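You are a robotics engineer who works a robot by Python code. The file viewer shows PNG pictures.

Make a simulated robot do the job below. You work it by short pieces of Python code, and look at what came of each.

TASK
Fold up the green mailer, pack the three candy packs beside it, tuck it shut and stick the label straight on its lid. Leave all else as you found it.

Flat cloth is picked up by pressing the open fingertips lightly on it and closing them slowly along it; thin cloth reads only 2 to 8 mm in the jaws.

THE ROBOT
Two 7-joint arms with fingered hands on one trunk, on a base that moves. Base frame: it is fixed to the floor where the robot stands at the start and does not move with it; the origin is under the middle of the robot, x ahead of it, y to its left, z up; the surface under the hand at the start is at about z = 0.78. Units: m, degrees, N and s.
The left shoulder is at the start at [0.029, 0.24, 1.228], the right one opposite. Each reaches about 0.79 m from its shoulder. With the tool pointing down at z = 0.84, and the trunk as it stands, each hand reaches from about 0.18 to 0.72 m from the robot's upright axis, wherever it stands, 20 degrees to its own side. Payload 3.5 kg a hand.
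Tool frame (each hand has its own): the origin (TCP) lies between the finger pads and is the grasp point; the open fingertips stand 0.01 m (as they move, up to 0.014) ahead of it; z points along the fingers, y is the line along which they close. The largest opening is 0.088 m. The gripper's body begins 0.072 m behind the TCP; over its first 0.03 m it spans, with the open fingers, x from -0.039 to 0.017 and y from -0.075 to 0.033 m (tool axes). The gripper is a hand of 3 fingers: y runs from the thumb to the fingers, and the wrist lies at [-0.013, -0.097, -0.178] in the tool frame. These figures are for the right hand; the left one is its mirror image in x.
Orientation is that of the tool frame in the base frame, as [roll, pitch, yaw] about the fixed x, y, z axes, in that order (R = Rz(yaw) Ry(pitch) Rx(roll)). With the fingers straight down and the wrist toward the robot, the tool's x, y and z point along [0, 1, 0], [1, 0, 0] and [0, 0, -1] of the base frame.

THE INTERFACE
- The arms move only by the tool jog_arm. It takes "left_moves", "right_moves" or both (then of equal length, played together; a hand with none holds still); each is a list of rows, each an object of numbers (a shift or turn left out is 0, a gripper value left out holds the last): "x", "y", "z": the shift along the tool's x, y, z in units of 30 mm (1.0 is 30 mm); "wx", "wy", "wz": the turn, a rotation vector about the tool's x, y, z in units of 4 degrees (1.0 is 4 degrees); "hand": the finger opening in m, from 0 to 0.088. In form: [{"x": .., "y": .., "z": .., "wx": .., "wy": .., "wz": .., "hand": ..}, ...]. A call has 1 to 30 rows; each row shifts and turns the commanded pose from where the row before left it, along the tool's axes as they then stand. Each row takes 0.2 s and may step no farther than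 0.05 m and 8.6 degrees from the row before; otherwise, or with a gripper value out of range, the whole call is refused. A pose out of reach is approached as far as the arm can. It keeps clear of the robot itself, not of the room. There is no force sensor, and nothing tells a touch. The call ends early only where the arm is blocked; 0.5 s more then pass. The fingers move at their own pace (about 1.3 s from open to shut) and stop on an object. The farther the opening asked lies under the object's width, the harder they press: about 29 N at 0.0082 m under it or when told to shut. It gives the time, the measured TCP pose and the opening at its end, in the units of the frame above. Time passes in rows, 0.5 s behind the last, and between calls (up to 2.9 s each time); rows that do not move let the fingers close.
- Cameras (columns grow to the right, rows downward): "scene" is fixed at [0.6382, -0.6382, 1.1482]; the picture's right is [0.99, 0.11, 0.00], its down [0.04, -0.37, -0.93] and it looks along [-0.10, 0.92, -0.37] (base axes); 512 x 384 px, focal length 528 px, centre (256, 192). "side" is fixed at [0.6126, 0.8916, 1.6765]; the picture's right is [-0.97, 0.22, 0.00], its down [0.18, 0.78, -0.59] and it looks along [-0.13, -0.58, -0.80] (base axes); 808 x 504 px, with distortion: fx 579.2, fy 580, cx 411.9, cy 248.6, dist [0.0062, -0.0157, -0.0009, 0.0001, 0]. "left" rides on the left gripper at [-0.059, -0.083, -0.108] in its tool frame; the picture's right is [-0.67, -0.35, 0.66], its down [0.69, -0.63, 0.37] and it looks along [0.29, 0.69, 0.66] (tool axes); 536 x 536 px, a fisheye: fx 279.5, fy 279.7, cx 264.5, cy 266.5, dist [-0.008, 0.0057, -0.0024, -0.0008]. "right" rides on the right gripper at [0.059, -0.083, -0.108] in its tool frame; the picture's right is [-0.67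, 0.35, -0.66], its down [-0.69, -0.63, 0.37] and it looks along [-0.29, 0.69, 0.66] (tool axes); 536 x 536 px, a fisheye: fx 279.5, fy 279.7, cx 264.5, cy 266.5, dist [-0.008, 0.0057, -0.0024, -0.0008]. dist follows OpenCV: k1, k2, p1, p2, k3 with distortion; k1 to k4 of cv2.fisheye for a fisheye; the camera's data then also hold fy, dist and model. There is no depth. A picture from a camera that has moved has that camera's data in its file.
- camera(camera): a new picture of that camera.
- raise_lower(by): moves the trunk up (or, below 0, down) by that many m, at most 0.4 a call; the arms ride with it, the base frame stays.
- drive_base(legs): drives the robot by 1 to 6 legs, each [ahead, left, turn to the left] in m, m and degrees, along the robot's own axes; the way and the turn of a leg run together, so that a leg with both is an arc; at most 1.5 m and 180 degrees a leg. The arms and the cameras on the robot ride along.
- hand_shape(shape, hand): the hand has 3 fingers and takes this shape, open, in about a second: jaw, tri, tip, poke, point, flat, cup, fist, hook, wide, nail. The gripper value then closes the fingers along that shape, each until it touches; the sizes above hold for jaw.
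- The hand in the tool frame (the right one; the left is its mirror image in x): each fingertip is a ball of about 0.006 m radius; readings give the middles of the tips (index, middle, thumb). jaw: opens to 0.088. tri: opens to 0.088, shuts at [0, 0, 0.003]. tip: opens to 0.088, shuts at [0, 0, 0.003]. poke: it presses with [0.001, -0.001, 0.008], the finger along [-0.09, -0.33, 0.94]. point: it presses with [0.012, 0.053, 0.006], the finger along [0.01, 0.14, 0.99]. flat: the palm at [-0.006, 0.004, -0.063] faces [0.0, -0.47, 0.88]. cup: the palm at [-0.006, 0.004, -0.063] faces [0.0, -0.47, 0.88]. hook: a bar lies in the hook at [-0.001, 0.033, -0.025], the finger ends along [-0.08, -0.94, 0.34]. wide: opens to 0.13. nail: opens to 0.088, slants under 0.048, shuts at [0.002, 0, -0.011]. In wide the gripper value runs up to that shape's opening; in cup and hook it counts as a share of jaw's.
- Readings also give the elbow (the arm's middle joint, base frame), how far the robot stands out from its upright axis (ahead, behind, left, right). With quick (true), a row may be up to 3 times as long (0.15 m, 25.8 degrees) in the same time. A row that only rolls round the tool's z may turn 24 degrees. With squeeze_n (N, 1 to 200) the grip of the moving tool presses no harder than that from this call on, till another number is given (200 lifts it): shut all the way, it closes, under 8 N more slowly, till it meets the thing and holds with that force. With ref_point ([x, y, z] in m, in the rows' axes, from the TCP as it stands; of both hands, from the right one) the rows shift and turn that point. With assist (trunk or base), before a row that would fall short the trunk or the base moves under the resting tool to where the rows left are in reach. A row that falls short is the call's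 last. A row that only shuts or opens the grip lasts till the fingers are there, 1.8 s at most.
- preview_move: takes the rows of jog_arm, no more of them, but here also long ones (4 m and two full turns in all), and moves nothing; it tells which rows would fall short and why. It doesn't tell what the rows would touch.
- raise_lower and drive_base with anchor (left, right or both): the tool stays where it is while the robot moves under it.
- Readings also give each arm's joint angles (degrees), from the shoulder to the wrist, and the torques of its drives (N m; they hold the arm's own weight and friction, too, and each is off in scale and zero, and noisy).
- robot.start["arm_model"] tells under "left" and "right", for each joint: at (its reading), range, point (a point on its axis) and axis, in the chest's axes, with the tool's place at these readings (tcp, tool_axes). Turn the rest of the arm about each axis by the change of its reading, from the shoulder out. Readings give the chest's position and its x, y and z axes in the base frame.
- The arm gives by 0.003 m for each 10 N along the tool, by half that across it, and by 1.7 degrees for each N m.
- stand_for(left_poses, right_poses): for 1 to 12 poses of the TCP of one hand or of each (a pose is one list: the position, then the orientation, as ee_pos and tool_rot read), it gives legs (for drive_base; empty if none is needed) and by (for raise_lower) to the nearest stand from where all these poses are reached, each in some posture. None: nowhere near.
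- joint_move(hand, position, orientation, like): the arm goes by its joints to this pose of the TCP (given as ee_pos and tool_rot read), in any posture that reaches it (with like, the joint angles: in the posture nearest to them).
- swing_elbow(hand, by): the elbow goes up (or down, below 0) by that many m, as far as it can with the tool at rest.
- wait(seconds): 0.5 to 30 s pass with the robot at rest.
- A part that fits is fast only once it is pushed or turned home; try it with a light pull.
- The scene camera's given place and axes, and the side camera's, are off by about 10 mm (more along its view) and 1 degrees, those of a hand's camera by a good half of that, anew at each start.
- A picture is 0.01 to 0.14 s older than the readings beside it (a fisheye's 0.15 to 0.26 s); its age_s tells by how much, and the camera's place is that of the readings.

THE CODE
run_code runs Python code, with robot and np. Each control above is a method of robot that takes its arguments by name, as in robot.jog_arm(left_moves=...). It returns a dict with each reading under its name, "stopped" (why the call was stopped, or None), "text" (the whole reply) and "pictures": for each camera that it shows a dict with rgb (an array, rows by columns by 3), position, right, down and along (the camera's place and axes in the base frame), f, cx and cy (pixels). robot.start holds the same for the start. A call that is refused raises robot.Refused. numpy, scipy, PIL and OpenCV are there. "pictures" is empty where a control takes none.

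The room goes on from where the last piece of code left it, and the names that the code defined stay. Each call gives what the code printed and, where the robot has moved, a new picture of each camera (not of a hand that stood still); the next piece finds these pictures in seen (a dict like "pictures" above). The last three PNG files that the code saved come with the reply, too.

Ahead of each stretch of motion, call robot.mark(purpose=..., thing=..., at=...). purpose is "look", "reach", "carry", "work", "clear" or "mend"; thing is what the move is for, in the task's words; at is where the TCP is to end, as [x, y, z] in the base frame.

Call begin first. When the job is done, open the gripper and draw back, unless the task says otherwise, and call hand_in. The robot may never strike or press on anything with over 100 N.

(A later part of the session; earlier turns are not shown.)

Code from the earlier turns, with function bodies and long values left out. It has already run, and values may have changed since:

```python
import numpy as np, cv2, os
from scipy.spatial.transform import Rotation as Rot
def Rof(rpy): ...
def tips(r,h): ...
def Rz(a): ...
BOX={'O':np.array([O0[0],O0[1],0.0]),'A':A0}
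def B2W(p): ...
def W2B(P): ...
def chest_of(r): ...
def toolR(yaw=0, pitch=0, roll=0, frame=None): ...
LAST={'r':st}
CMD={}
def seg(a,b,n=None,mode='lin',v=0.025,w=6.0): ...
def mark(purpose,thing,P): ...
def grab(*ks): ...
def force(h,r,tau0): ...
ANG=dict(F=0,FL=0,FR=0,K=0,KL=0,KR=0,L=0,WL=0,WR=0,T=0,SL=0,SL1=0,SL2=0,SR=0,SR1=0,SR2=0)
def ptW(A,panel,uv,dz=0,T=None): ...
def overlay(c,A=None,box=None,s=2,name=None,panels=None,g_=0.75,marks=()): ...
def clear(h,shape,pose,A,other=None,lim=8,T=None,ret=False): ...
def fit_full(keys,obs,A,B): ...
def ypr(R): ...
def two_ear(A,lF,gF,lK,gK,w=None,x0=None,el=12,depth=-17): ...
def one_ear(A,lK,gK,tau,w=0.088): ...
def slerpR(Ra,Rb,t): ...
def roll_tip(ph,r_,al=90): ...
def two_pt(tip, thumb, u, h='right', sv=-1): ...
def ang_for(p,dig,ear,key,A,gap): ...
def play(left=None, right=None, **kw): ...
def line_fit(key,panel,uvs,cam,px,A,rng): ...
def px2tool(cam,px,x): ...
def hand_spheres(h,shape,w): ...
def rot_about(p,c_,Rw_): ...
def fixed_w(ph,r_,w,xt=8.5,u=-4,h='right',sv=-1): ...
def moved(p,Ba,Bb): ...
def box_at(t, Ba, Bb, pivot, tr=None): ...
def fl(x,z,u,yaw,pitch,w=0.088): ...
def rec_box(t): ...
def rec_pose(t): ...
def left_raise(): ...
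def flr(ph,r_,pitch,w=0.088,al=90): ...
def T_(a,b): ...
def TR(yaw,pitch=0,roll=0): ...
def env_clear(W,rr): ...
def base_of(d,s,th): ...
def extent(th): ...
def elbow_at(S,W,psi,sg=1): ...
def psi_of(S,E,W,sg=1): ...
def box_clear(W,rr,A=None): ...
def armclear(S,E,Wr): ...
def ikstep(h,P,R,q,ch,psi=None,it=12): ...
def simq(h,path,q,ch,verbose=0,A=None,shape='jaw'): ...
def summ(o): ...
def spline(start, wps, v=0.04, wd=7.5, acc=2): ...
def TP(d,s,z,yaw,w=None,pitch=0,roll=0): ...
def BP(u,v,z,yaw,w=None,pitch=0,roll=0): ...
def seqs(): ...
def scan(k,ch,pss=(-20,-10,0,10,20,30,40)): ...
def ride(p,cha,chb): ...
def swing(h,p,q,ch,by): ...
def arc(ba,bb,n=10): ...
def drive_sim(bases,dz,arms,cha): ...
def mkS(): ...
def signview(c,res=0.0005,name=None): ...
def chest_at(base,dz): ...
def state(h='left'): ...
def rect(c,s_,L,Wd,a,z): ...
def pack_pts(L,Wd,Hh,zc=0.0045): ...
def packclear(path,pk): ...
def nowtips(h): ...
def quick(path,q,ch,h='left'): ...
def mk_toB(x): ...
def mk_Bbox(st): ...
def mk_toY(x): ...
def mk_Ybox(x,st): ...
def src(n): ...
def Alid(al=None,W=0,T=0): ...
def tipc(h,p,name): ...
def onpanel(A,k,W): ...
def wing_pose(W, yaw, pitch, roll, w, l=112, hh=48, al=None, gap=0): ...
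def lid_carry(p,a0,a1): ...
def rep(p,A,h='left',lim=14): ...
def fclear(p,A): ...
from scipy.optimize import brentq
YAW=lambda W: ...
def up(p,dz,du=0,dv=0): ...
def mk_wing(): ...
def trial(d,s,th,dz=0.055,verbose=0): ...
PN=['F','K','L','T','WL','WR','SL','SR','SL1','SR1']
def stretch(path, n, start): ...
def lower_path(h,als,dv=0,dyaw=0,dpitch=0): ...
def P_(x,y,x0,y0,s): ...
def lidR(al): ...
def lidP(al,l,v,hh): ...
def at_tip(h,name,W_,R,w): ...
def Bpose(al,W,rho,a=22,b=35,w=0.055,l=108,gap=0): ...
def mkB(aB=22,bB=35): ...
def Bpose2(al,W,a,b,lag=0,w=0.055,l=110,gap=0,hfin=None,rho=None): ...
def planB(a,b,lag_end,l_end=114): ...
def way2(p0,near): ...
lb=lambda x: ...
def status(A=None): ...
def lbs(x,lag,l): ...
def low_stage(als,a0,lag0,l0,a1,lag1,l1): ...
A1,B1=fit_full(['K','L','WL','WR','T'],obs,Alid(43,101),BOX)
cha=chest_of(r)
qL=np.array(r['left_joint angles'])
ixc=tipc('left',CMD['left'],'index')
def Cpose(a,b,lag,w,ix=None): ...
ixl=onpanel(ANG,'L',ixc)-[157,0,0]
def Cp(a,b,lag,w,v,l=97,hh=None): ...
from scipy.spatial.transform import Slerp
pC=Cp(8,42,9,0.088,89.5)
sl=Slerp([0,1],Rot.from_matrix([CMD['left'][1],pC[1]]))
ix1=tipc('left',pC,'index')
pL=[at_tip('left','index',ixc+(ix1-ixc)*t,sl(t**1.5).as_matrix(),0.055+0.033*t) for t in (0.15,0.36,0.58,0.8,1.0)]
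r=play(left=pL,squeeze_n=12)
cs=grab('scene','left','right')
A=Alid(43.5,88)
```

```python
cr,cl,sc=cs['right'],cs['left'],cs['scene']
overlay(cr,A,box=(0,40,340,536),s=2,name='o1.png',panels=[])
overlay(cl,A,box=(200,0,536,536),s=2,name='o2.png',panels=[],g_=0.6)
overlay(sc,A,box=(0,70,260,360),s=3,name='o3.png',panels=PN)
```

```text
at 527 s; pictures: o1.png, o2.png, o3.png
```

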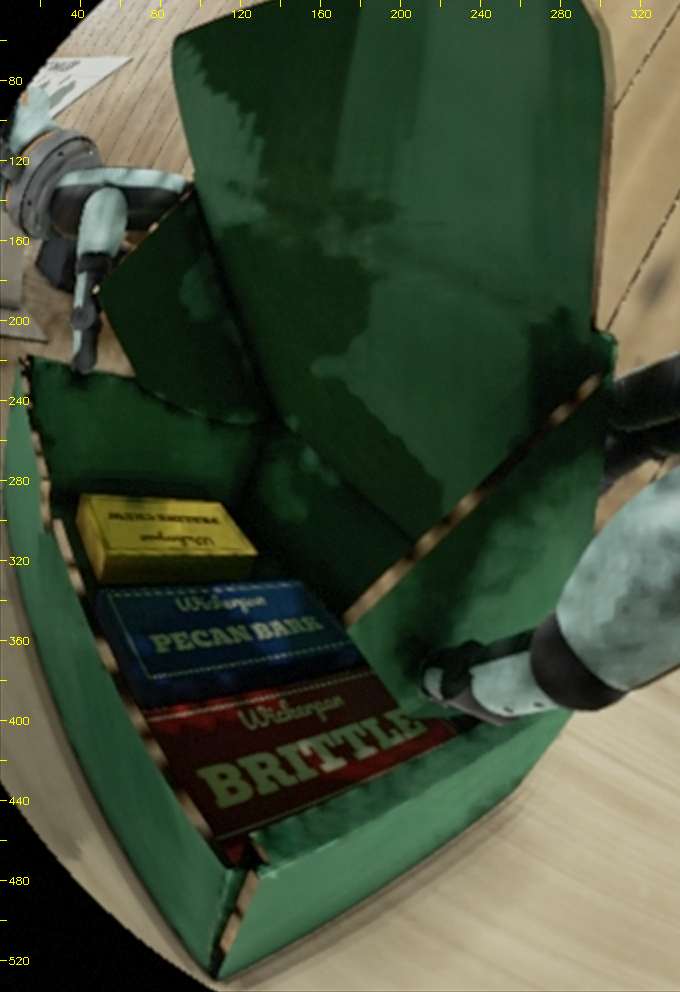

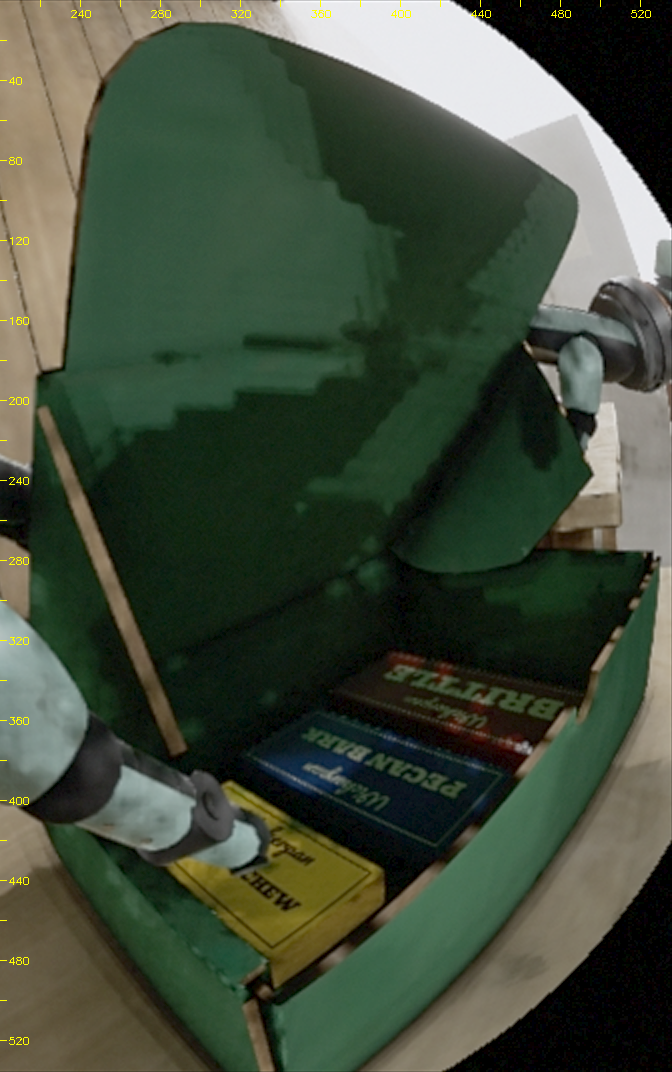

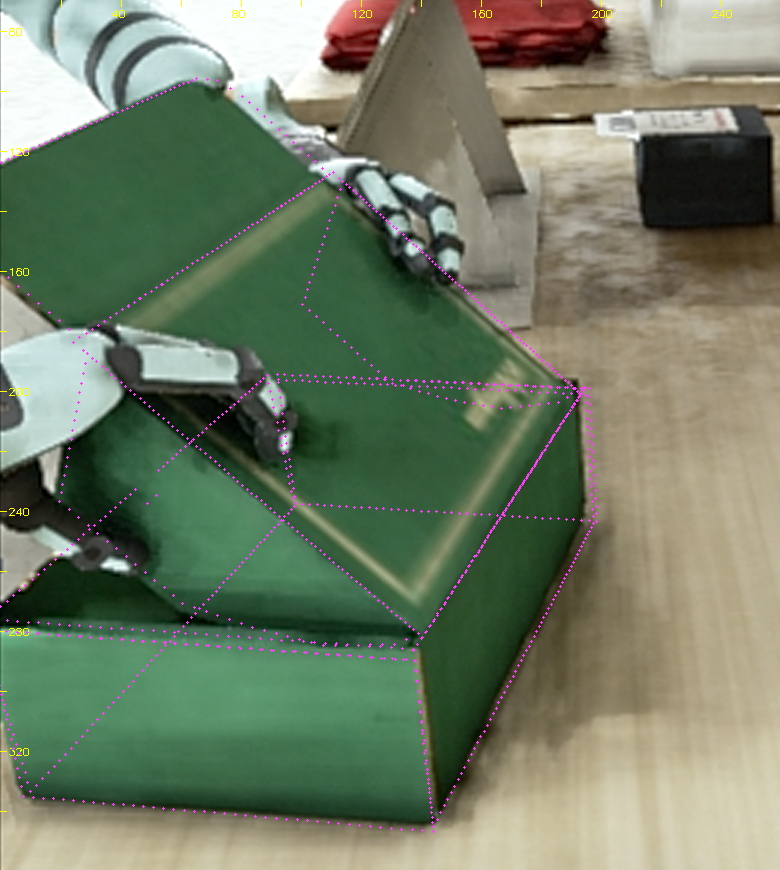

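```python
obs=[(sc,'B',(81,-125),P_(437,822,0,70,3)),(sc,'B',(81,125),P_(585,513,0,70,3)),(sc,'B',(-81,-125),P_(28,796,0,70,3)),(sc,'K',(157,-122),P_(419,644,0,70,3)),(sc,'K',(157,122),P_(578,381,0,70,3)),
(sc,'T',(380,104),P_(205,82,0,70,3)),
(cr,'WR',(286,-180),P_(347,622,0,40,2)),(cr,'WL',(286,180),P_(96,292,0,40,2)),(cr,'L',(315,-113),P_(612,336,0,40,2)),(cr,'SR',(-82,-199),P_(254,874,0,40,2)),(cr,'SL',(-82,199),P_(27,358,0,40,2)),
(cl,'WL',(286,180),P_(178,754,200,0,2)),(cl,'WR',(286,-180),P_(591,470,200,0,2)),(cl,'L',(315,113),P_(38,374,200,0,2)),(cl,'SL',(-82,199),P_(250,998,200,0,2)),(cl,'SR',(-82,-199),P_(652,553,200,0,2))]
A1,B1=fit_full(['K','L','WL','WR'],obs,A,BOX)
print('alpha',180-A1['K']-A1['L'],np.round(W2B(B1['O'])*1000,1),B1['A']-BOX['A'])
Bs=dict(BOX); BOX.update(B1); status(A1); print(np.round(onpanel(A1,'L',tips(r,'left')[2])-[157,0,0],1)); BOX.update(Bs)
```

```text
{'K': 90.712, 'L': 45.342, 'WL': 87.505, 'WR': 96.508} [ 0.3557 -0.1335  0.    ] -0.8 [-1.7  0.9 -0.3  1.3 -1.3  0.1 -2.1  0.2 -1.8  0.8  0.  -1.5  1.4 -1.2  0.9 -1.   1.6  0.8  1.6 -2.7  0.9  0.6 -0.1 -0.3  2.2  3.8  2.4  1.5 -1.4
  3.5  0.4  4.5]
alpha 43.94577989876441 [-3.6  1.6  0. ] 1.3354941403587164
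left thumb on wing [104.8  87.6   7.6] fingers on lid [[93.3, 89.3, -11.3], [80.6, 96.3, -9.8]]
right thumb on wing [ 95.7 -55.5  -5.6] fingers on lid [[94.6, -85.3, -5.1], [85.7, -94.1, -6.8]]
[104.8 109.2  87.8]
at 527 s; pictures: none, as the robot has not moved
```

```python
BOX.update(B1); ANG.update(K=90.4,WL=87.5,WR=97); ANG['L']=180-ANG['K']-43.9
hv=(lidP(43.9,0,0,1)-lidP(43.9,0,0,0))
pG=[CMD['left'][0]-hv*2,CMD['left'][1],0.060]
mark('work','green mailer lid',pG[0])
r=play(left=[pG,pG,pG],squeeze_n=12)
cs=grab('scene','left','right')
overlay(cs['right'],ANG,box=(20,100,200,300),s=5,name='o1.png',panels=PN,marks=list(tips(r,'left')))
overlay(cs['left'],ANG,box=(180,200,480,520),s=3,name='o2.png',panels=PN,marks=list(tips(r,'left')))
overlay(cs['scene'],ANG,box=(0,70,260,360),s=3,name='o3.png',panels=PN)
status(); print(np.round(onpanel(ANG,'L',tips(r,'left')[2])-[157,0,0],1))
```

```text
t 528.2 stopped None base [-0.0268, -0.0229, -2.2]
  left B [-0.0163  0.1015  0.8998] [134.9, 32.3, 49.7] w 0.076 jaw q [2.0, 36.9, -40.5, 100.8, 7.4, 8.0, 49.1] elb [-0.3525  0.4289  1.0315]
  right B [-0.0048 -0.1019  0.9079] [139.3, -18.3, 131.3] w 0.0551 jaw q [0.9, 35.4, -29.1, 102.2, 106.1, -19.2, -50.1] elb [-0.3749 -0.3818  1.0276]
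  err left [-1.3  1.6  0.9] [ 0.2  0.1 -0.3] tipsB [[0.0162, 0.088, 0.9265], [0.0238, 0.0973, 0.9181], [-0.0457, 0.1043, 0.8747]]
left thumb on wing [102.7  74.9  12. ] fingers on lid [[93.9, 88.0, -4.9], [82.7, 97.3, -4.1]]
right thumb on wing [ 96.6 -55.2  -7.1] fingers on lid [[95.9, -84.5, -4.8], [86.0, -94.7, -8.3]]
[102.7 104.3  75.4]
at 528 s; pictures: scene, left, side, o1.png, o2.png, o3.png
```

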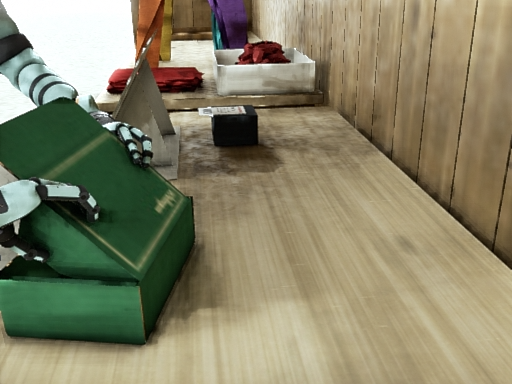

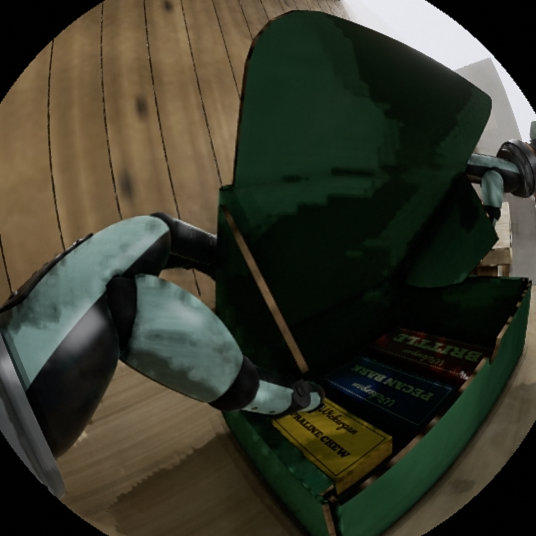

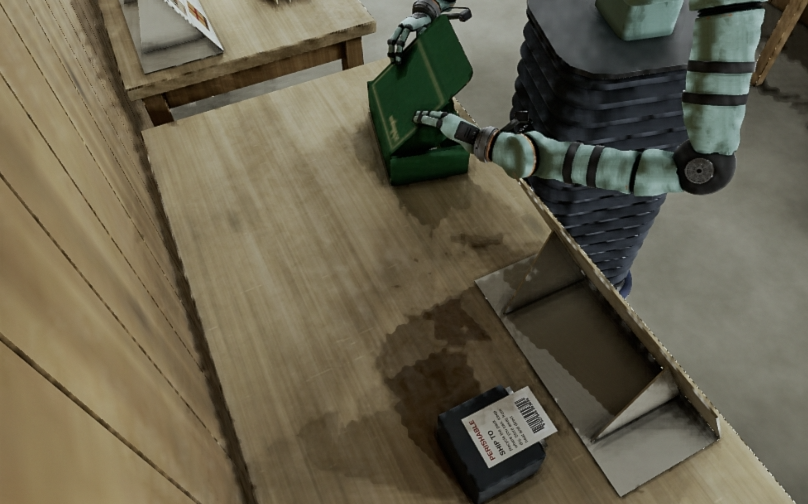

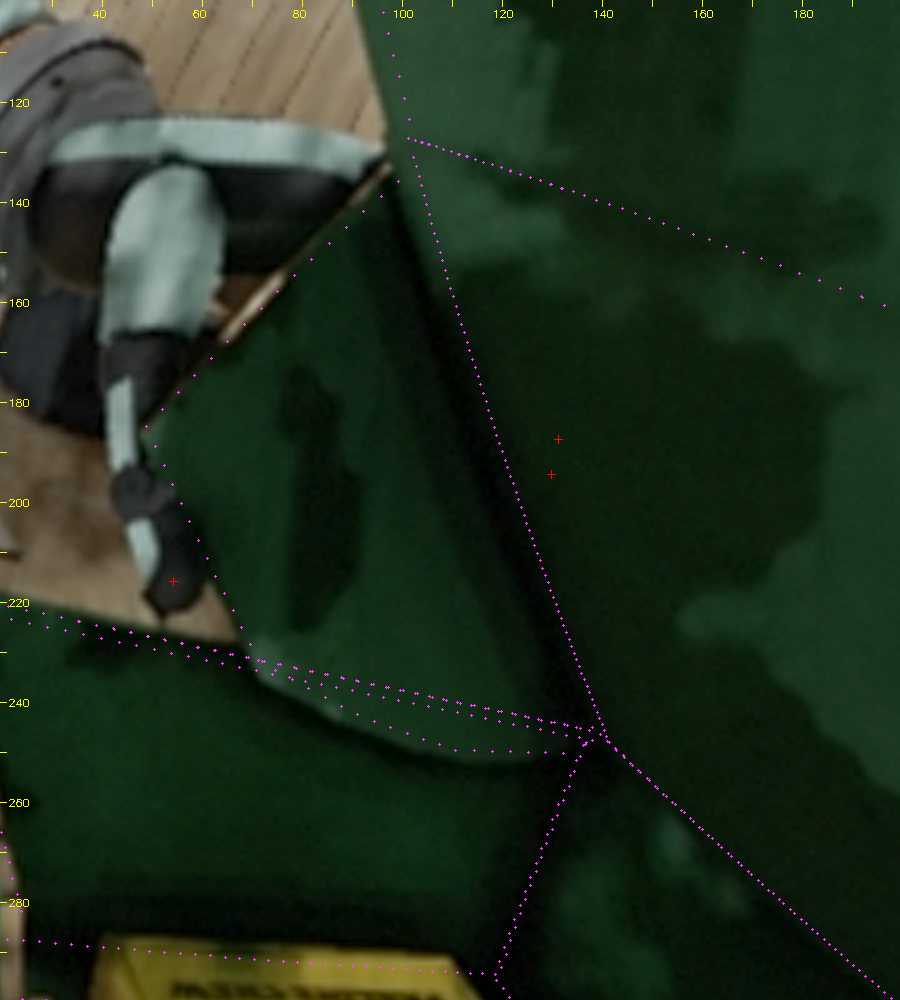

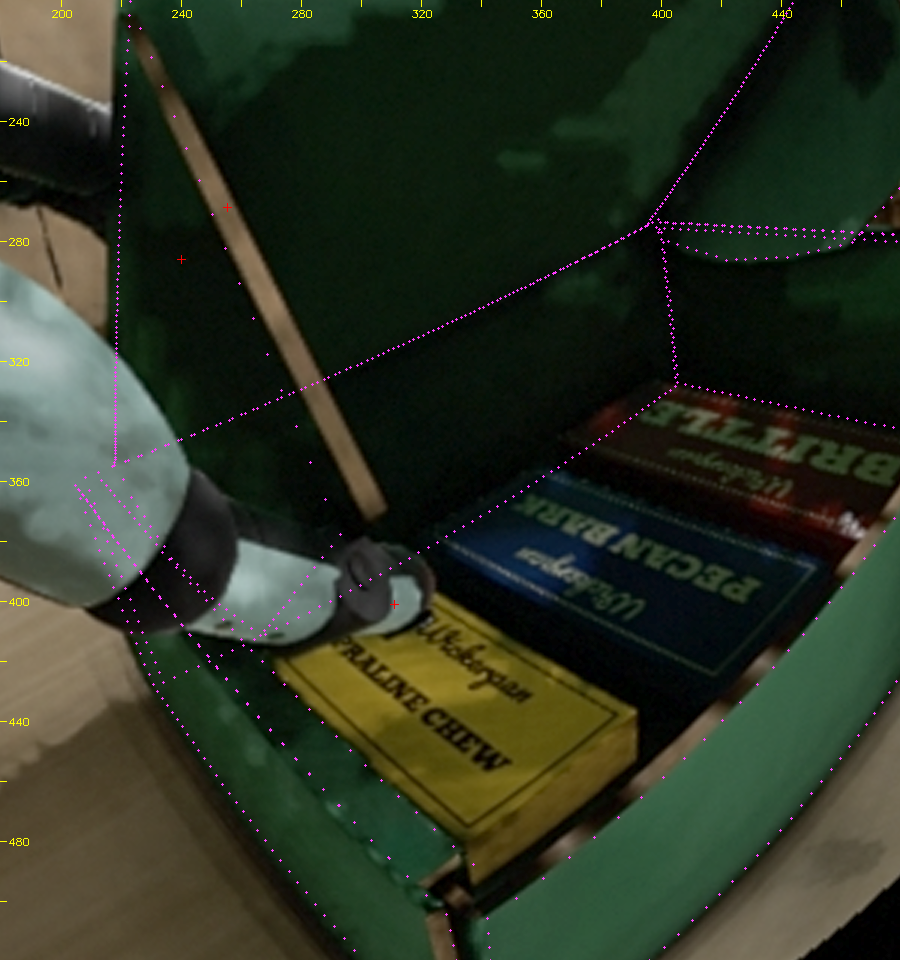

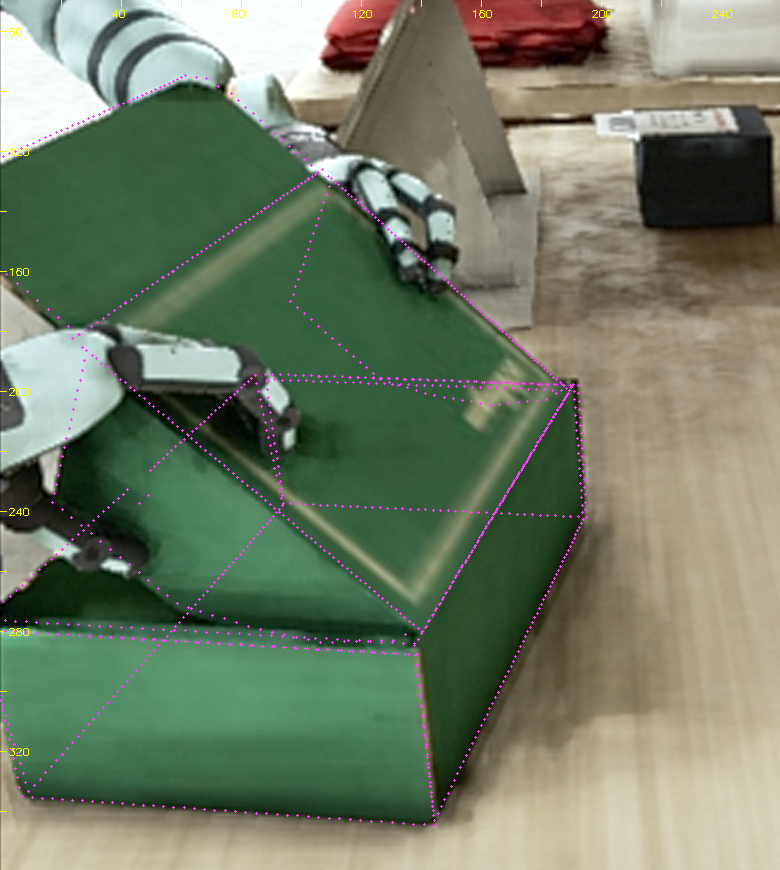

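```python
ALc=43.2; ANG['L']=180-ANG['K']-ALc; ANG['WL']=94
def A3(al,T,WL=88): A=Alid(al,88,T); A['WL']=WL; return A
def Tpose(al,T,rr_,c,vt=5,yaw=6,w=0.088,gap=0,pitch=None,roll=0):
    A=A3(al,T); n,Cn,rr=hand_spheres('right','jaw',w); mf=np.array([s in('index0','middle0') for s in n]); mt=np.array([s in('thumb0',) for s in n])
    def mk(ph):
        R=toolR(yaw,ph,roll); return at_tip('right','thumb',ptW(A,'T',(315+rr_,vt),dz=-8-gap),R,w)
    def f(ph):
        p=mk(ph); Wp=p[0]+Cn@p[1].T; return (-np.array([onpanel(A,'L',x)[2] for x in Wp[mf]])-1.5-rr[mf]*1000).min()-c
    return mk(brentq(f,-65,60) if pitch is None else pitch)
sw=[(0,57,24,9),(0,57,22,1),(7,57,19,0),(16,57,15,0),(26,57,11,0),(36,56.5,7,0),(46,56,4,0),(56,55.5,2.5,0),(66,55,1.5,0),(76,54.5,1,0),(85,54,0.5,0),(93,53.5,0,0),(100,53,0,0),(104,53,0,0),(106,53,0,0)]
swR=[Tpose(ALc,T,r_,c,gap=g) for T,r_,c,g in sw]
pLnow=[np.array(r['left_ee_pos']),Rof(r['left_tool_rot']),0.072]
for (T,r_,c,g),p in zip(sw,swR):
    A=A3(ALc,T,94); print(T,np.round(W2B(p[0]),3),ypr(p[1]),rep(p,A,'right',lim=12),'| fl',round(onpanel(A,'L',tipc('right',p,'middle'))[0]-157),'|',clear('right','jaw',p,A,other=('left','jaw',pLnow),lim=-99),[x for x in rep(pLnow,A,'left',lim=20).split() if '-T' in x])
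for al in (35,28,25,22,19):
    p=Tpose(al,106,np.interp(al,[19,30,43],[47,51,53]),0); A=A3(al,106); print(al,np.round(W2B(p[0]),3),ypr(p[1]),rep(p,A,'right',lim=14),'tip',np.round((W2B(ptW(A,'T',(385,0)))-W2B(ptW(A,'F',(-155.5,50))))*1000,1))
```

```text
0 [-0.023  0.009  0.99 ] [6, -34, 0]  thumb0-T:9 | fl 116 |  []
0 [-0.027  0.01   0.987] [6, -30, 0]  thumb0-T:1 | fl 117 |  []
7 [-0.031  0.01   0.984] [6, -27, 0]  thumb0-T:0 | fl 118 |  []
16 [-0.036  0.01   0.979] [6, -24, 0]  thumb0-T:0 | fl 119 |  []
26 [-0.04   0.01   0.974] [6, -21, 0]  thumb0-T:0 index0-L:11 middle0-L:11 | fl 119 |  []
36 [-0.042  0.01   0.967] [6, -18, 0]  thumb0-T:0 index0-L:7 middle0-L:8 | fl 117 |  []
46 [-0.043  0.01   0.96 ] [6, -15, 0]  thumb0-T:0 index0-L:4 middle0-L:5 | fl 114 |  []
56 [-0.042  0.01   0.953] [6, -11, 0]  thumb0-T:0 index0-L:3 middle0-L:3 | fl 110 |  []
66 [-0.039  0.01   0.946] [6, -8, 0]  thumb0-T:-0 index0-L:1 middle0-L:2 | fl 105 |  []
76 [-0.035  0.01   0.939] [6, -5, 0]  thumb0-T:0 index0-L:1 middle0-L:2 | fl 98 |  []
85 [-0.031  0.01   0.933] [6, -4, 0]  thumb0-T:0 index0-L:1 middle0-L:1 | fl 91 |  []
93 [-0.026  0.01   0.928] [6, -4, 0]  thumb0-T:-0 index0-L:-0 middle0-L:1 | fl 84 |  []
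100 [-0.021  0.01   0.923] [6, -4, 0]  thumb2-L:6 thumb0-T:0 index0-L:-0 middle0-L:1 | fl 77 |  []
104 [-0.018  0.01   0.921] [6, -4, 0]  thumb2-L:2 thumb0-T:0 index0-L:-0 middle0-L:1 | fl 73 |  []
106 [-0.016  0.01   0.92 ] [6, -5, 0]  thumb2-L:-0 thumb2-T:-0 index0-L:-0 middle0-L:1 | fl 71 |  ['thumb1-T:19']
35 [-0.024  0.01   0.905] [6, 3, 0]  thumb2-L:-1 thumb2-T:-1 index0-L:-0 middle0-L:1 tip [ 14.3 -50.   26.1]
28 [-0.028  0.01   0.893] [6, 9, 0]  thumb2-L:-2 thumb2-T:-2 index0-L:-0 middle0-L:0 tip [ 12.4 -50.    7.4]
25 [-0.03   0.01   0.888] [6, 11, 0]  thumb2-L:-2 thumb2-T:-2 index0-L:-0 middle0-L:0 tip [ 12.3 -50.   -0.7]
22 [-0.031  0.01   0.882] [6, 13, 0]  thumb0-F:8 thumb2-L:-2 thumb2-T:-2 index0-L:-0 middle0-L:0 tip [ 12.7 -50.   -8.8]
19 [-0.032  0.01   0.877] [6, 15, 0]  thumb0-F:3 thumb1-L:-2 thumb1-T:-2 index0-L:-0 middle0-L:0 tip [ 13.4 -50.  -16.8]
at 528 s; pictures: none, as the robot has not moved
```

```python
for w in (0.066,0.074):
  for r_ in (47,52):
    p=Tpose(ALc,106,r_,0,vt=28,w=w); A=A3(ALc,106,94); print(w,r_,ypr(p[1]),rep(p,A,'right',lim=14),'fl',round(onpanel(A,'L',tipc('right',p,'middle'))[0]-157),clear('right','jaw',p,A,other=('left','jaw',pLnow),lim=-99,ret=True)['other'])
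```

```text
0.066 47 [6, 3, 0]  thumb0-T:0 index0-L:-0 middle0-L:1 fl 97 ('index0/index0', np.float64(37.994024352241375))
0.066 52 [6, 8, 0]  thumb0-T:-0 index0-L:-0 middle0-L:1 fl 101 ('index0/index0', np.float64(38.541034627059034))
0.074 47 [6, -2, 0]  thumb2-L:7 thumb0-T:0 index0-L:-0 middle0-L:1 fl 86 ('index0/index0', np.float64(36.94458960526946))
0.074 52 [6, 2, 0]  thumb2-L:11 thumb0-T:-0 index0-L:-0 middle0-L:1 fl 89 ('index0/index0', np.float64(36.877675569049266))
at 528 s; pictures: none, as the robot has not moved
```

```python
WT=0.074; VT=28
sw=[(0,57,20,7),(0,57,19,1),(7,57,17,0),(16,57,14,0),(26,57,10,0),(36,56.5,7,0),(46,56,4,0),(56,55.5,2.5,0),(66,55,1.5,0),(76,54.5,1,0),(85,54,0.5,0),(93,53.5,0,0),(100,53,0,0),(104,53,0,0),(106,53,0,0)]
swR=[Tpose(ALc,T,r_,c,gap=g,vt=VT,w=WT) for T,r_,c,g in sw]
p0=CMD['right']; hv=(lidP(43.2,0,0,1)-lidP(43.2,0,0,0)); vv=Rz(BOX['A'])@np.array([0,0.001,0])
pT=swR[0]; mid=lambda t: seg(p0,pT,n=20)[max(0,int(t*20)-1)][1]
w1=[p0[0]-vv*13-hv*5,p0[1],0.055]
w2=[p0[0]-vv*26-hv*38+lidP(43.2,12,0,0)-lidP(43.2,0,0,0),mid(0.2),0.060]
w3=[B2W([0.008,-0.095,0.985]),mid(0.55),0.068]
w4=[B2W([-0.018,-0.02,1.006]),mid(0.9),WT]
toT=spline(p0,[w1,w2,w3,w4,up(pT,0.008),pT],v=0.028,wd=7)
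Aq=A3(ALc,0,94)
for p in toT: print(np.round(W2B(p[0]),3),ypr(p[1]),round(p[2],3),rep(p,Aq,'right',lim=14),clear('right','jaw',p,Aq,other=('left','jaw',pLnow),lim=-99))
cha=chest_of(r); qR=np.array(r['right_joint angles'])
o=simq('right',toT+swR[1:],qR,cha,verbose=3); print(summ(o),min(x['hbody'] for x in o))
for (T,r_,c,g),p in zip(sw,swR): print(T,ypr(p[1]),round(clear('right','jaw',p,A3(ALc,T),other=('left','jaw',pLnow),ret=True)['other'][1]),end='; ')
```

```text
[-0.001 -0.112  0.909] [42, 41, 18] 0.055  thumb0-WR:1 index0-L:3 index0-WR:12 middle0-L:7 middle0-WR:9 
[ 0.005 -0.121  0.918] [40, 36, 18] 0.056  thumb0-WR:10 index0-L:14 
[ 0.012 -0.127  0.933] [36, 29, 19] 0.059  
[ 0.014 -0.128  0.946] [32, 23, 18] 0.061  
[ 0.013 -0.123  0.958] [28, 16, 18] 0.063  
[ 0.012 -0.115  0.969] [25, 9, 17] 0.065  thumb0-L:8 thumb0-WR:8 
[ 0.01  -0.104  0.979] [21, 2, 15] 0.066  thumb0-L:5 thumb0-T:7 thumb0-WR:7 
[ 0.007 -0.092  0.987] [18, -4, 14] 0.068  thumb0-T:11 
[ 0.003 -0.078  0.994] [15, -10, 11] 0.07  
[-0.004 -0.059  1.   ] [12, -16, 9] 0.071  
[-0.012 -0.039  1.005] [10, -22, 6] 0.073  
[-0.019 -0.017  1.006] [8, -28, 3] 0.074  
[-0.026  0.016  1.005] [7, -31, 2] 0.074  
[-0.03   0.032  1.001] [6, -34, 0] 0.074  thumb0-T:13 
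[-0.03   0.032  0.993] [6, -34, 0] 0.074  thumb0-T:7 
0 [ 0.328 -0.242  0.909] [1, 35, -27, 101, 109, -22, -52] e=0 psi=-41 asign=592 abox=122 hsign=481 hdisp=722 hbox=5 htab=100 dq=3
3 [ 0.339 -0.261  0.946] [8, 41, -25, 112, 62, -42, 19] e=0 psi=-39 asign=594 abox=117 hsign=499 hdisp=739 hbox=23 htab=145 dq=16
6 [ 0.34  -0.237  0.979] [21, 38, -29, 118, 63, -81, 55] e=0 psi=-43 asign=545 abox=119 hsign=475 hdisp=719 hbox=7 htab=189 dq=13
9 [ 0.337 -0.19   1.   ] [40, 32, -40, 113, 81, -114, 87] e=0 psi=-40 asign=474 abox=128 hsign=405 hdisp=680 hbox=20 htab=198 dq=11
12 [ 0.334 -0.112  1.005] [56, 20, -52, 98, 100, -129, 111] e=0 psi=-34 asign=377 abox=120 hsign=308 hdisp=610 hbox=17 htab=193 dq=6
15 [ 0.332 -0.095  0.991] [57, 17, -55, 96, 97, -129, 114] e=0 psi=-34 asign=352 abox=107 hsign=284 hdisp=587 hbox=3 htab=180 dq=4
18 [ 0.319 -0.091  0.978] [51, 19, -59, 108, 81, -127, 117] e=0 psi=-35 asign=348 abox=94 hsign=284 hdisp=587 hbox=-3 htab=176 dq=6
21 [ 0.317 -0.091  0.959] [46, 20, -65, 113, 61, -122, 117] e=0 psi=-36 asign=348 abox=78 hsign=284 hdisp=583 hbox=-6 htab=166 dq=7
24 [ 0.327 -0.093  0.94 ] [45, 21, -71, 113, 45, -114, 117] e=0 psi=-33 asign=346 abox=67 hsign=281 hdisp=576 hbox=-9 htab=149 dq=3
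27 [ 0.339 -0.096  0.927] [46, 22, -72, 109, 44, -109, 115] e=0 psi=-31 asign=341 abox=53 hsign=277 hdisp=568 hbox=-9 htab=137 dq=1
28 [ 0.341 -0.096  0.926] [47, 22, -72, 109, 44, -108, 115] e=0 psi=-31 asign=341 abox=51 hsign=276 hdisp=568 hbox=-10 htab=136 dq=1
e=0 asign=341 abox=51 hsign=276 hdisp=568 hbox=-11 dq=34 lim=26 psi[-43,-25] |q6|>=10 67.29179332365557
0 [6, -34, 0] 54; 0 [6, -31, 0] 54; 7 [6, -26, 0] 55; 16 [6, -22, 0] 55; 26 [6, -18, 0] 54; 36 [6, -13, 0] 52; 46 [6, -10, 0] 50; 56 [6, -5, 0] 48; 66 [6, -1, 0] 45; 76 [6, 2, 0] 43; 85 [6, 3, 0] 40; 93 [6, 4, 0] 38; 100 [6, 3, 0] 37; 104 [6, 3, 0] 37; 106 [6, 3, 0] 37;
at 528 s; pictures: none, as the robot has not moved
```

```python
WT=0.074; VT=16; YT=18; RT=6
def Tp(al,T,r_,c,gap=0,pmin=None):
    p=Tpose(al,T,r_,c,gap=gap,vt=VT,yaw=YT,w=WT,roll=RT); ph=np.degrees(np.arcsin((Rz(-BOX['A']-YT)@p[1])[0,2]))
    return p if pmin is None or ph>=pmin else Tpose(al,T,r_,c,gap=gap,vt=VT,yaw=YT,w=WT,pitch=pmin,roll=RT)
swR=[Tp(ALc,T,r_,c,gap=g,pmin=-12+T*0.12) for T,r_,c,g in sw]
pT=swR[0]; mid=lambda t: seg(p0,pT,n=20)[max(0,int(t*20)-1)][1]
w1=[p0[0]-vv*13-hv*5,p0[1],0.055]
w2=[p0[0]-vv*27-hv*36+lidP(43.2,14,0,0)-lidP(43.2,0,0,0),mid(0.25),0.060]
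w3=[B2W([0.002,-0.108,0.992]),mid(0.6),0.068]
w4=[B2W([-0.018,-0.03,1.018]),mid(0.92),WT]
toT=spline(p0,[w1,w2,w3,w4,up(pT,0.008),pT],v=0.026,wd=6.5)
for p in toT: print(np.round(W2B(p[0]),3),ypr(p[1]),round(p[2],3),rep(p,Aq,'right',lim=14),clear('right','jaw',p,Aq,other=('left','jaw',pLnow),lim=-99))
o=simq('right',toT+swR[1:],qR,cha,verbose=2); print(summ(o),min(x['hbody'] for x in o))
for (T,r_,c,g),p in zip(sw,swR): print(T,ypr(p[1]),round(clear('right','jaw',p,A3(ALc,T),other=('left','jaw',pLnow),ret=True)['other'][1]),rep(p,A3(ALc,T),'right',lim=10))
```

```text
[-0.001 -0.112  0.909] [42, 41, 18] 0.055  thumb0-WR:0 index0-L:3 index0-WR:12 middle0-L:7 middle0-WR:9 
[ 0.004 -0.122  0.918] [40, 36, 18] 0.057  thumb0-WR:11 index0-L:14 
[ 0.01  -0.128  0.935] [36, 30, 18] 0.059  
[ 0.011 -0.128  0.952] [33, 23, 17] 0.062  
[ 0.008 -0.121  0.971] [30, 17, 16] 0.064  
[ 0.003 -0.112  0.988] [27, 10, 14] 0.067  thumb0-L:12 thumb0-T:14 
[-0.002 -0.097  1.   ] [25, 5, 12] 0.069  thumb0-T:11 
[-0.008 -0.073  1.01 ] [23, 0, 11] 0.071  
[-0.015 -0.045  1.017] [21, -5, 9] 0.073  
[-0.02  -0.017  1.018] [19, -8, 8] 0.074  
[-0.024  0.016  1.017] [19, -10, 7] 0.074  thumb0-T:14 
[-0.026  0.03   1.016] [18, -12, 6] 0.074  thumb0-T:13 
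[-0.026  0.03   1.008] [18, -12, 6] 0.074  thumb0-T:7 
0 [ 0.328 -0.242  0.909] [1, 35, -27, 101, 109, -22, -52] e=0 psi=-41 asign=591 abox=122 hsign=480 hdisp=722 hbox=5 htab=100 dq=3
2 [ 0.335 -0.26   0.935] [6, 43, -29, 109, 68, -27, 3] e=0 psi=-33 asign=600 abox=120 hsign=498 hdisp=738 hbox=25 htab=130 dq=35
4 [ 0.334 -0.253  0.971] [11, 40, -25, 119, 59, -58, 33] e=0 psi=-41 asign=581 abox=121 hsign=490 hdisp=734 hbox=17 htab=173 dq=15
6 [ 0.331 -0.228  1.   ] [22, 38, -29, 123, 63, -84, 56] e=0 psi=-42 asign=541 abox=130 hsign=465 hdisp=714 hbox=12 htab=208 dq=12
8 [ 0.33  -0.173  1.017] [35, 31, -38, 122, 70, -108, 79] e=0 psi=-43 asign=477 abox=130 hsign=410 hdisp=666 hbox=18 htab=223 dq=11
10 [ 0.336 -0.112  1.017] [44, 21, -46, 115, 74, -119, 93] e=0 psi=-44 asign=409 abox=110 hsign=342 hdisp=607 hbox=15 htab=220 dq=6
12 [ 0.338 -0.098  1.008] [45, 19, -48, 112, 74, -120, 94] e=0 psi=-44 asign=389 abox=101 hsign=323 hdisp=591 hbox=8 htab=210 dq=2
14 [ 0.328 -0.096  0.999] [43, 19, -49, 114, 71, -119, 94] e=0 psi=-45 asign=387 abox=95 hsign=322 hdisp=589 hbox=-6 htab=201 dq=2
16 [ 0.318 -0.094  0.985] [40, 20, -51, 116, 65, -116, 94] e=0 psi=-46 asign=385 abox=88 hsign=322 hdisp=587 hbox=-3 htab=189 dq=3
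18 [ 0.314 -0.093  0.968] [37, 20, -53, 117, 58, -111, 92] e=0 psi=-46 asign=382 abox=80 hsign=321 hdisp=585 hbox=-4 htab=173 dq=4
20 [ 0.317 -0.094  0.954] [33, 23, -57, 119, 43, -102, 89] e=0 psi=-46 asign=386 abox=74 hsign=322 hdisp=584 hbox=-8 htab=165 dq=7
22 [ 0.324 -0.096  0.942] [32, 24, -60, 118, 34, -94, 88] e=0 psi=-44 asign=387 abox=63 hsign=320 hdisp=583 hbox=-9 htab=149 dq=3
24 [ 0.334 -0.099  0.932] [33, 24, -60, 115, 33, -90, 87] e=0 psi=-43 asign=384 abox=50 hsign=316 hdisp=582 hbox=-9 htab=139 dq=1
26 [ 0.338 -0.1    0.928] [33, 24, -60, 113, 33, -89, 87] e=0 psi=-42 asign=382 abox=45 hsign=315 hdisp=581 hbox=-9 htab=136 dq=0
e=0 asign=382 abox=45 hsign=315 hdisp=581 hbox=-11 dq=35 lim=20 psi[-46,-26] |q6|>=11 58.36095396602443
0 [18, -12, 6] 70  thumb0-T:7
0 [18, -12, 6] 66  thumb0-T:1
7 [18, -11, 6] 64  thumb0-T:0
16 [18, -10, 6] 61  thumb0-T:0
26 [18, -9, 6] 57  thumb0-T:0
36 [18, -8, 6] 54  thumb0-T:0
46 [18, -6, 6] 50  thumb0-T:0 index0-L:5 middle0-L:6
56 [18, -3, 6] 47  thumb0-T:0 index0-L:3 middle0-L:4
66 [18, 1, 6] 45  thumb0-T:-0 index0-L:1 middle0-L:3
76 [18, 5, 6] 42  thumb0-T:0 index0-L:1 middle0-L:3
85 [18, 6, 6] 39  thumb0-T:0 index0-L:1 middle0-L:2
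93 [18, 6, 6] 36  thumb0-T:-0 index0-L:0 middle0-L:2
100 [18, 6, 6] 34  thumb0-T:0 index0-L:-0 middle0-L:2
104 [18, 6, 6] 33  thumb0-T:0 index0-L:0 middle0-L:2
106 [18, 6, 6] 33  thumb0-T:0 index0-L:-0 middle0-L:2
at 528 s; pictures: none, as the robot has not moved
```

```python
mark('reach','green mailer tuck flap',pT[0])
r=play(right=toT)
cs=grab('scene','left','right')
ANG['WR']=88
overlay(cs['right'],ANG,box=(60,180,460,536),s=2.5,name='o1.png',panels=PN,marks=list(tips(r,'right')))
overlay(cs['left'],ANG,box=(200,0,536,536),s=2,name='o2.png',panels=PN,marks=list(tips(r,'left')))
overlay(cs['scene'],ANG,box=(0,70,260,360),s=3,name='o3.png',panels=PN,marks=list(tips(r,'right')))
print(np.round(onpanel(ANG,'T',tips(r,'right')[2])-[315,0,0],1),r['left_gripper_width'])
```

```text
t 531.9 stopped None base [-0.0268, -0.0229, -2.2]
  left B [-0.0163  0.1017  0.8998] [134.6, 32.3, 49.6] w 0.0732 jaw q [1.9, 36.9, -40.4, 100.9, 7.3, 8.0, 48.9] elb [-0.3534  0.4269  1.0305]
  right B [-0.027   0.0306  1.0079] [-167.8, -6.0, 107.5] w 0.0743 jaw q [46.4, 20.3, -49.1, 112.3, 75.6, -119.2, 95.6] elb [-0.1527 -0.274   1.0959]
  err right [-1.2  0.7 -0.4] [ 0.2 -0.1 -0.3] tipsB [[0.0106, 0.0497, 0.9963], [0.0152, 0.0368, 0.9946], [-0.068, 0.0168, 1.015]]
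[ 57.9  16.8 -13. ] 0.0732
at 532 s; pictures: scene, right, side, o1.png, o2.png, o3.png
```

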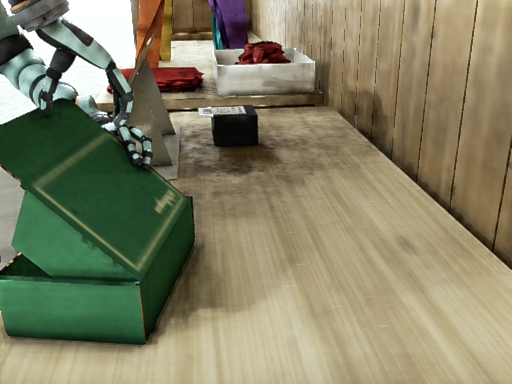

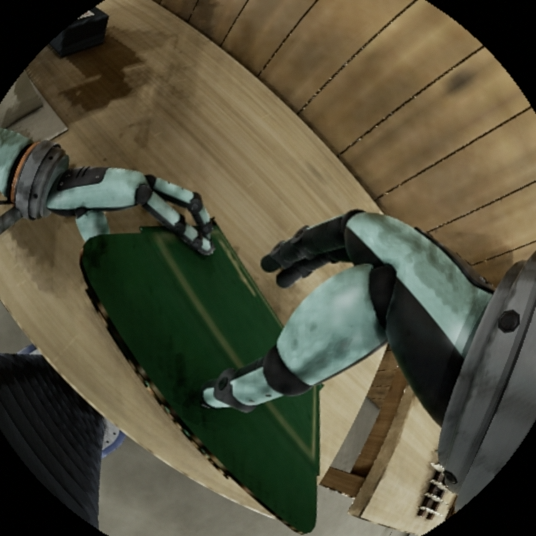

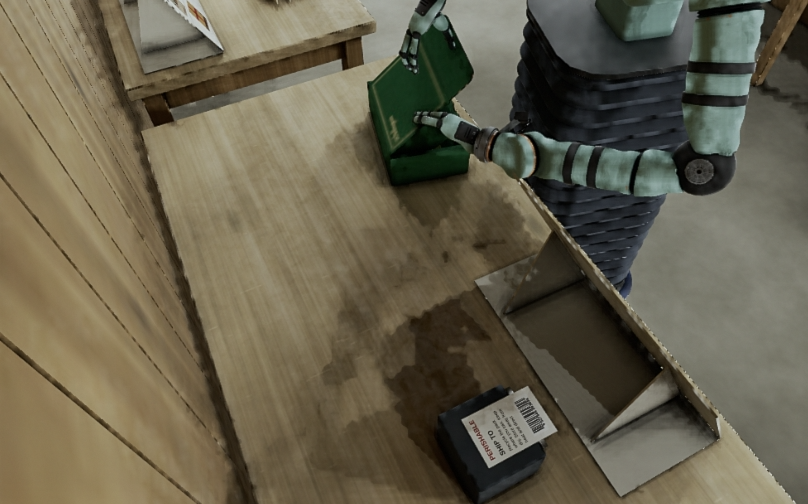

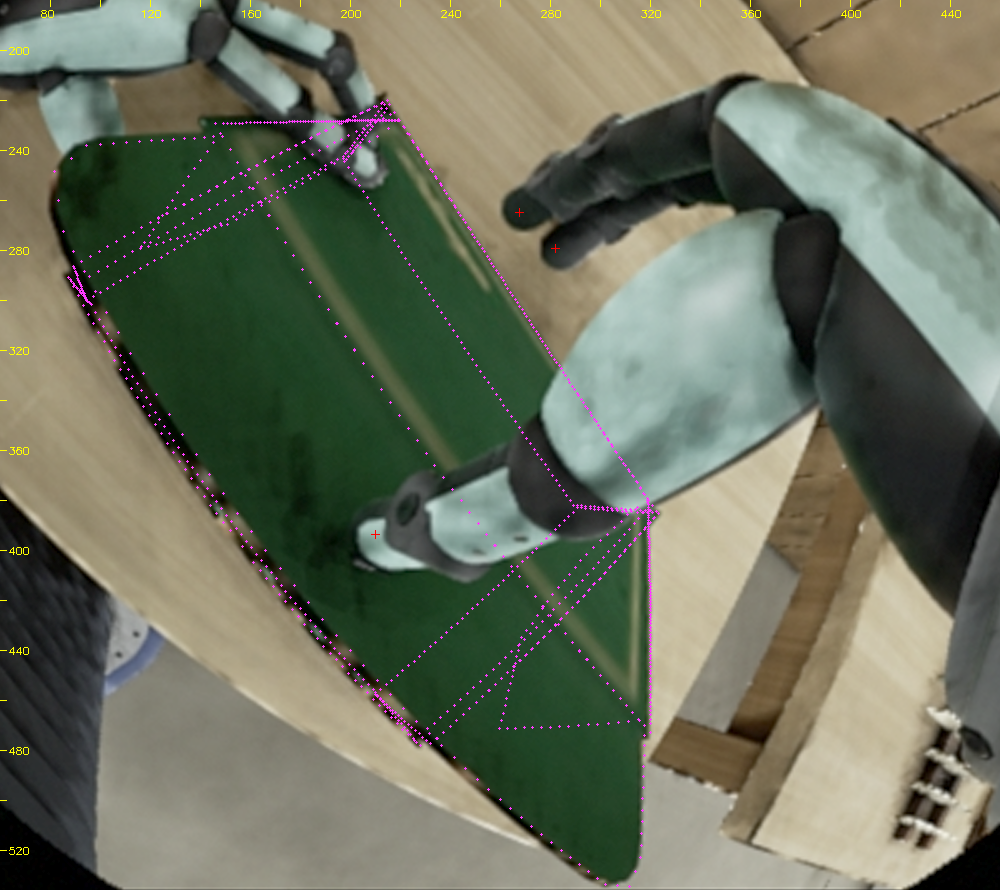

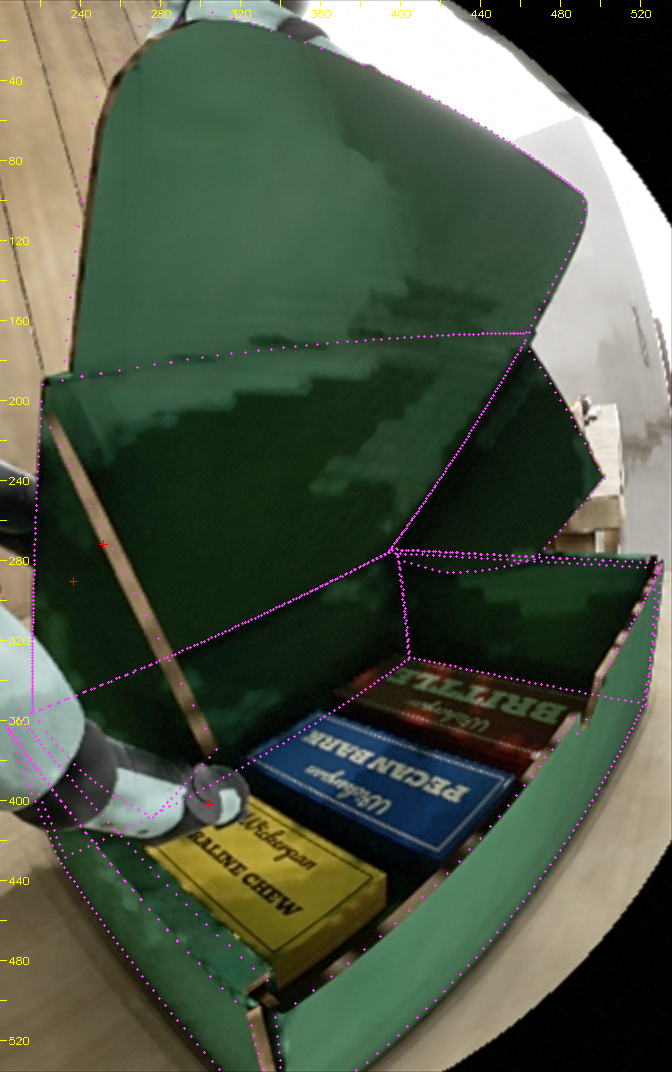

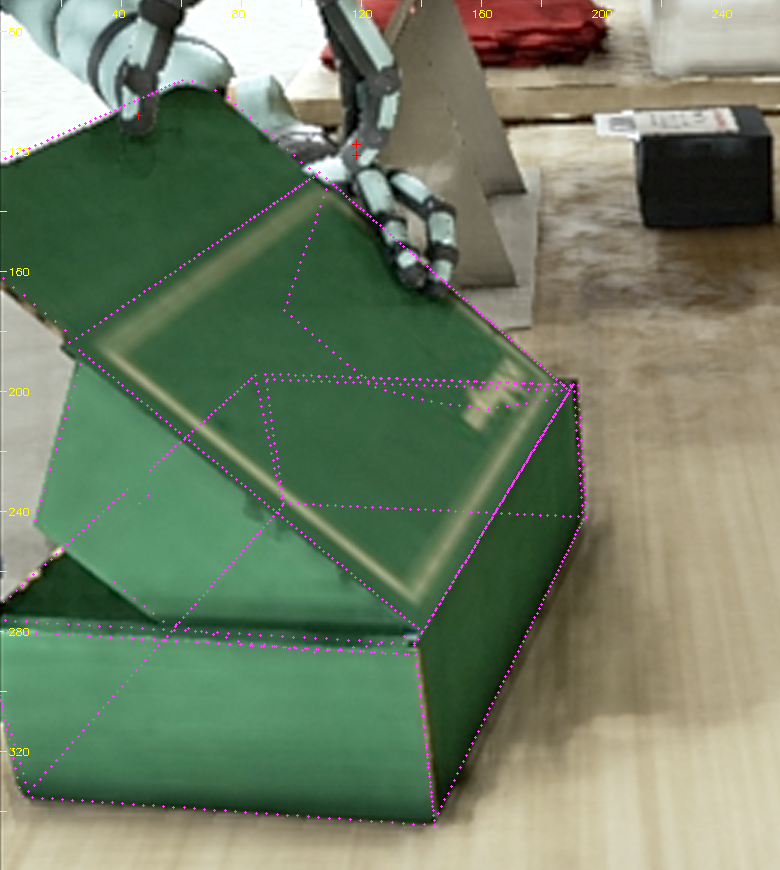

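```python
mark('work','green mailer tuck flap',swR[-1][0])
tauR=list(r['right_joint torques']); tauL=list(r['left_joint torques'])
r=play(right=swR[1:8])
cs=grab('scene','left','right')
A=A3(ALc,56,95)
overlay(cs['right'],A,box=(60,180,460,536),s=2.5,name='o1.png',panels=PN,marks=list(tips(r,'right')))
overlay(cs['left'],A,box=(200,100,536,536),s=2,name='o2.png',panels=PN,marks=list(tips(r,'left')))
overlay(cs['scene'],A,box=(0,70,260,360),s=3,name='o3.png',panels=PN,marks=list(tips(r,'right')))
print(np.round(onpanel(A,'T',tips(r,'right')[2])-[315,0,0],1),r['left_gripper_width'],'left force',force('left',r,tauL))
```

```text
t 533.7 stopped None base [-0.0268, -0.0229, -2.2]
  left B [-0.016   0.1005  0.8979] [134.3, 32.1, 49.4] w 0.076 jaw q [1.9, 36.5, -40.3, 100.4, 7.0, 8.7, 48.5] elb [-0.3571  0.4241  1.033 ]
  right B [-0.0507  0.0292  0.9623] [-176.8, -6.3, 107.2] w 0.0752 jaw q [36.6, 22.5, -56.0, 118.5, 53.0, -107.2, 92.4] elb [-0.1992 -0.2925  1.0601]
  err right [-1.1 -0.2  1.5] [ 0.6  0.3 -0. ] tipsB [[-0.0115, 0.048, 0.9574], [-0.0069, 0.035, 0.9556], [-0.0927, 0.0159, 0.9613]]
[57.6 15.9 -8.3] 0.076 left force [-1.152   0.8299 -7.895 ]
at 534 s; pictures: scene, right, side, o1.png, o2.png, o3.png
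```

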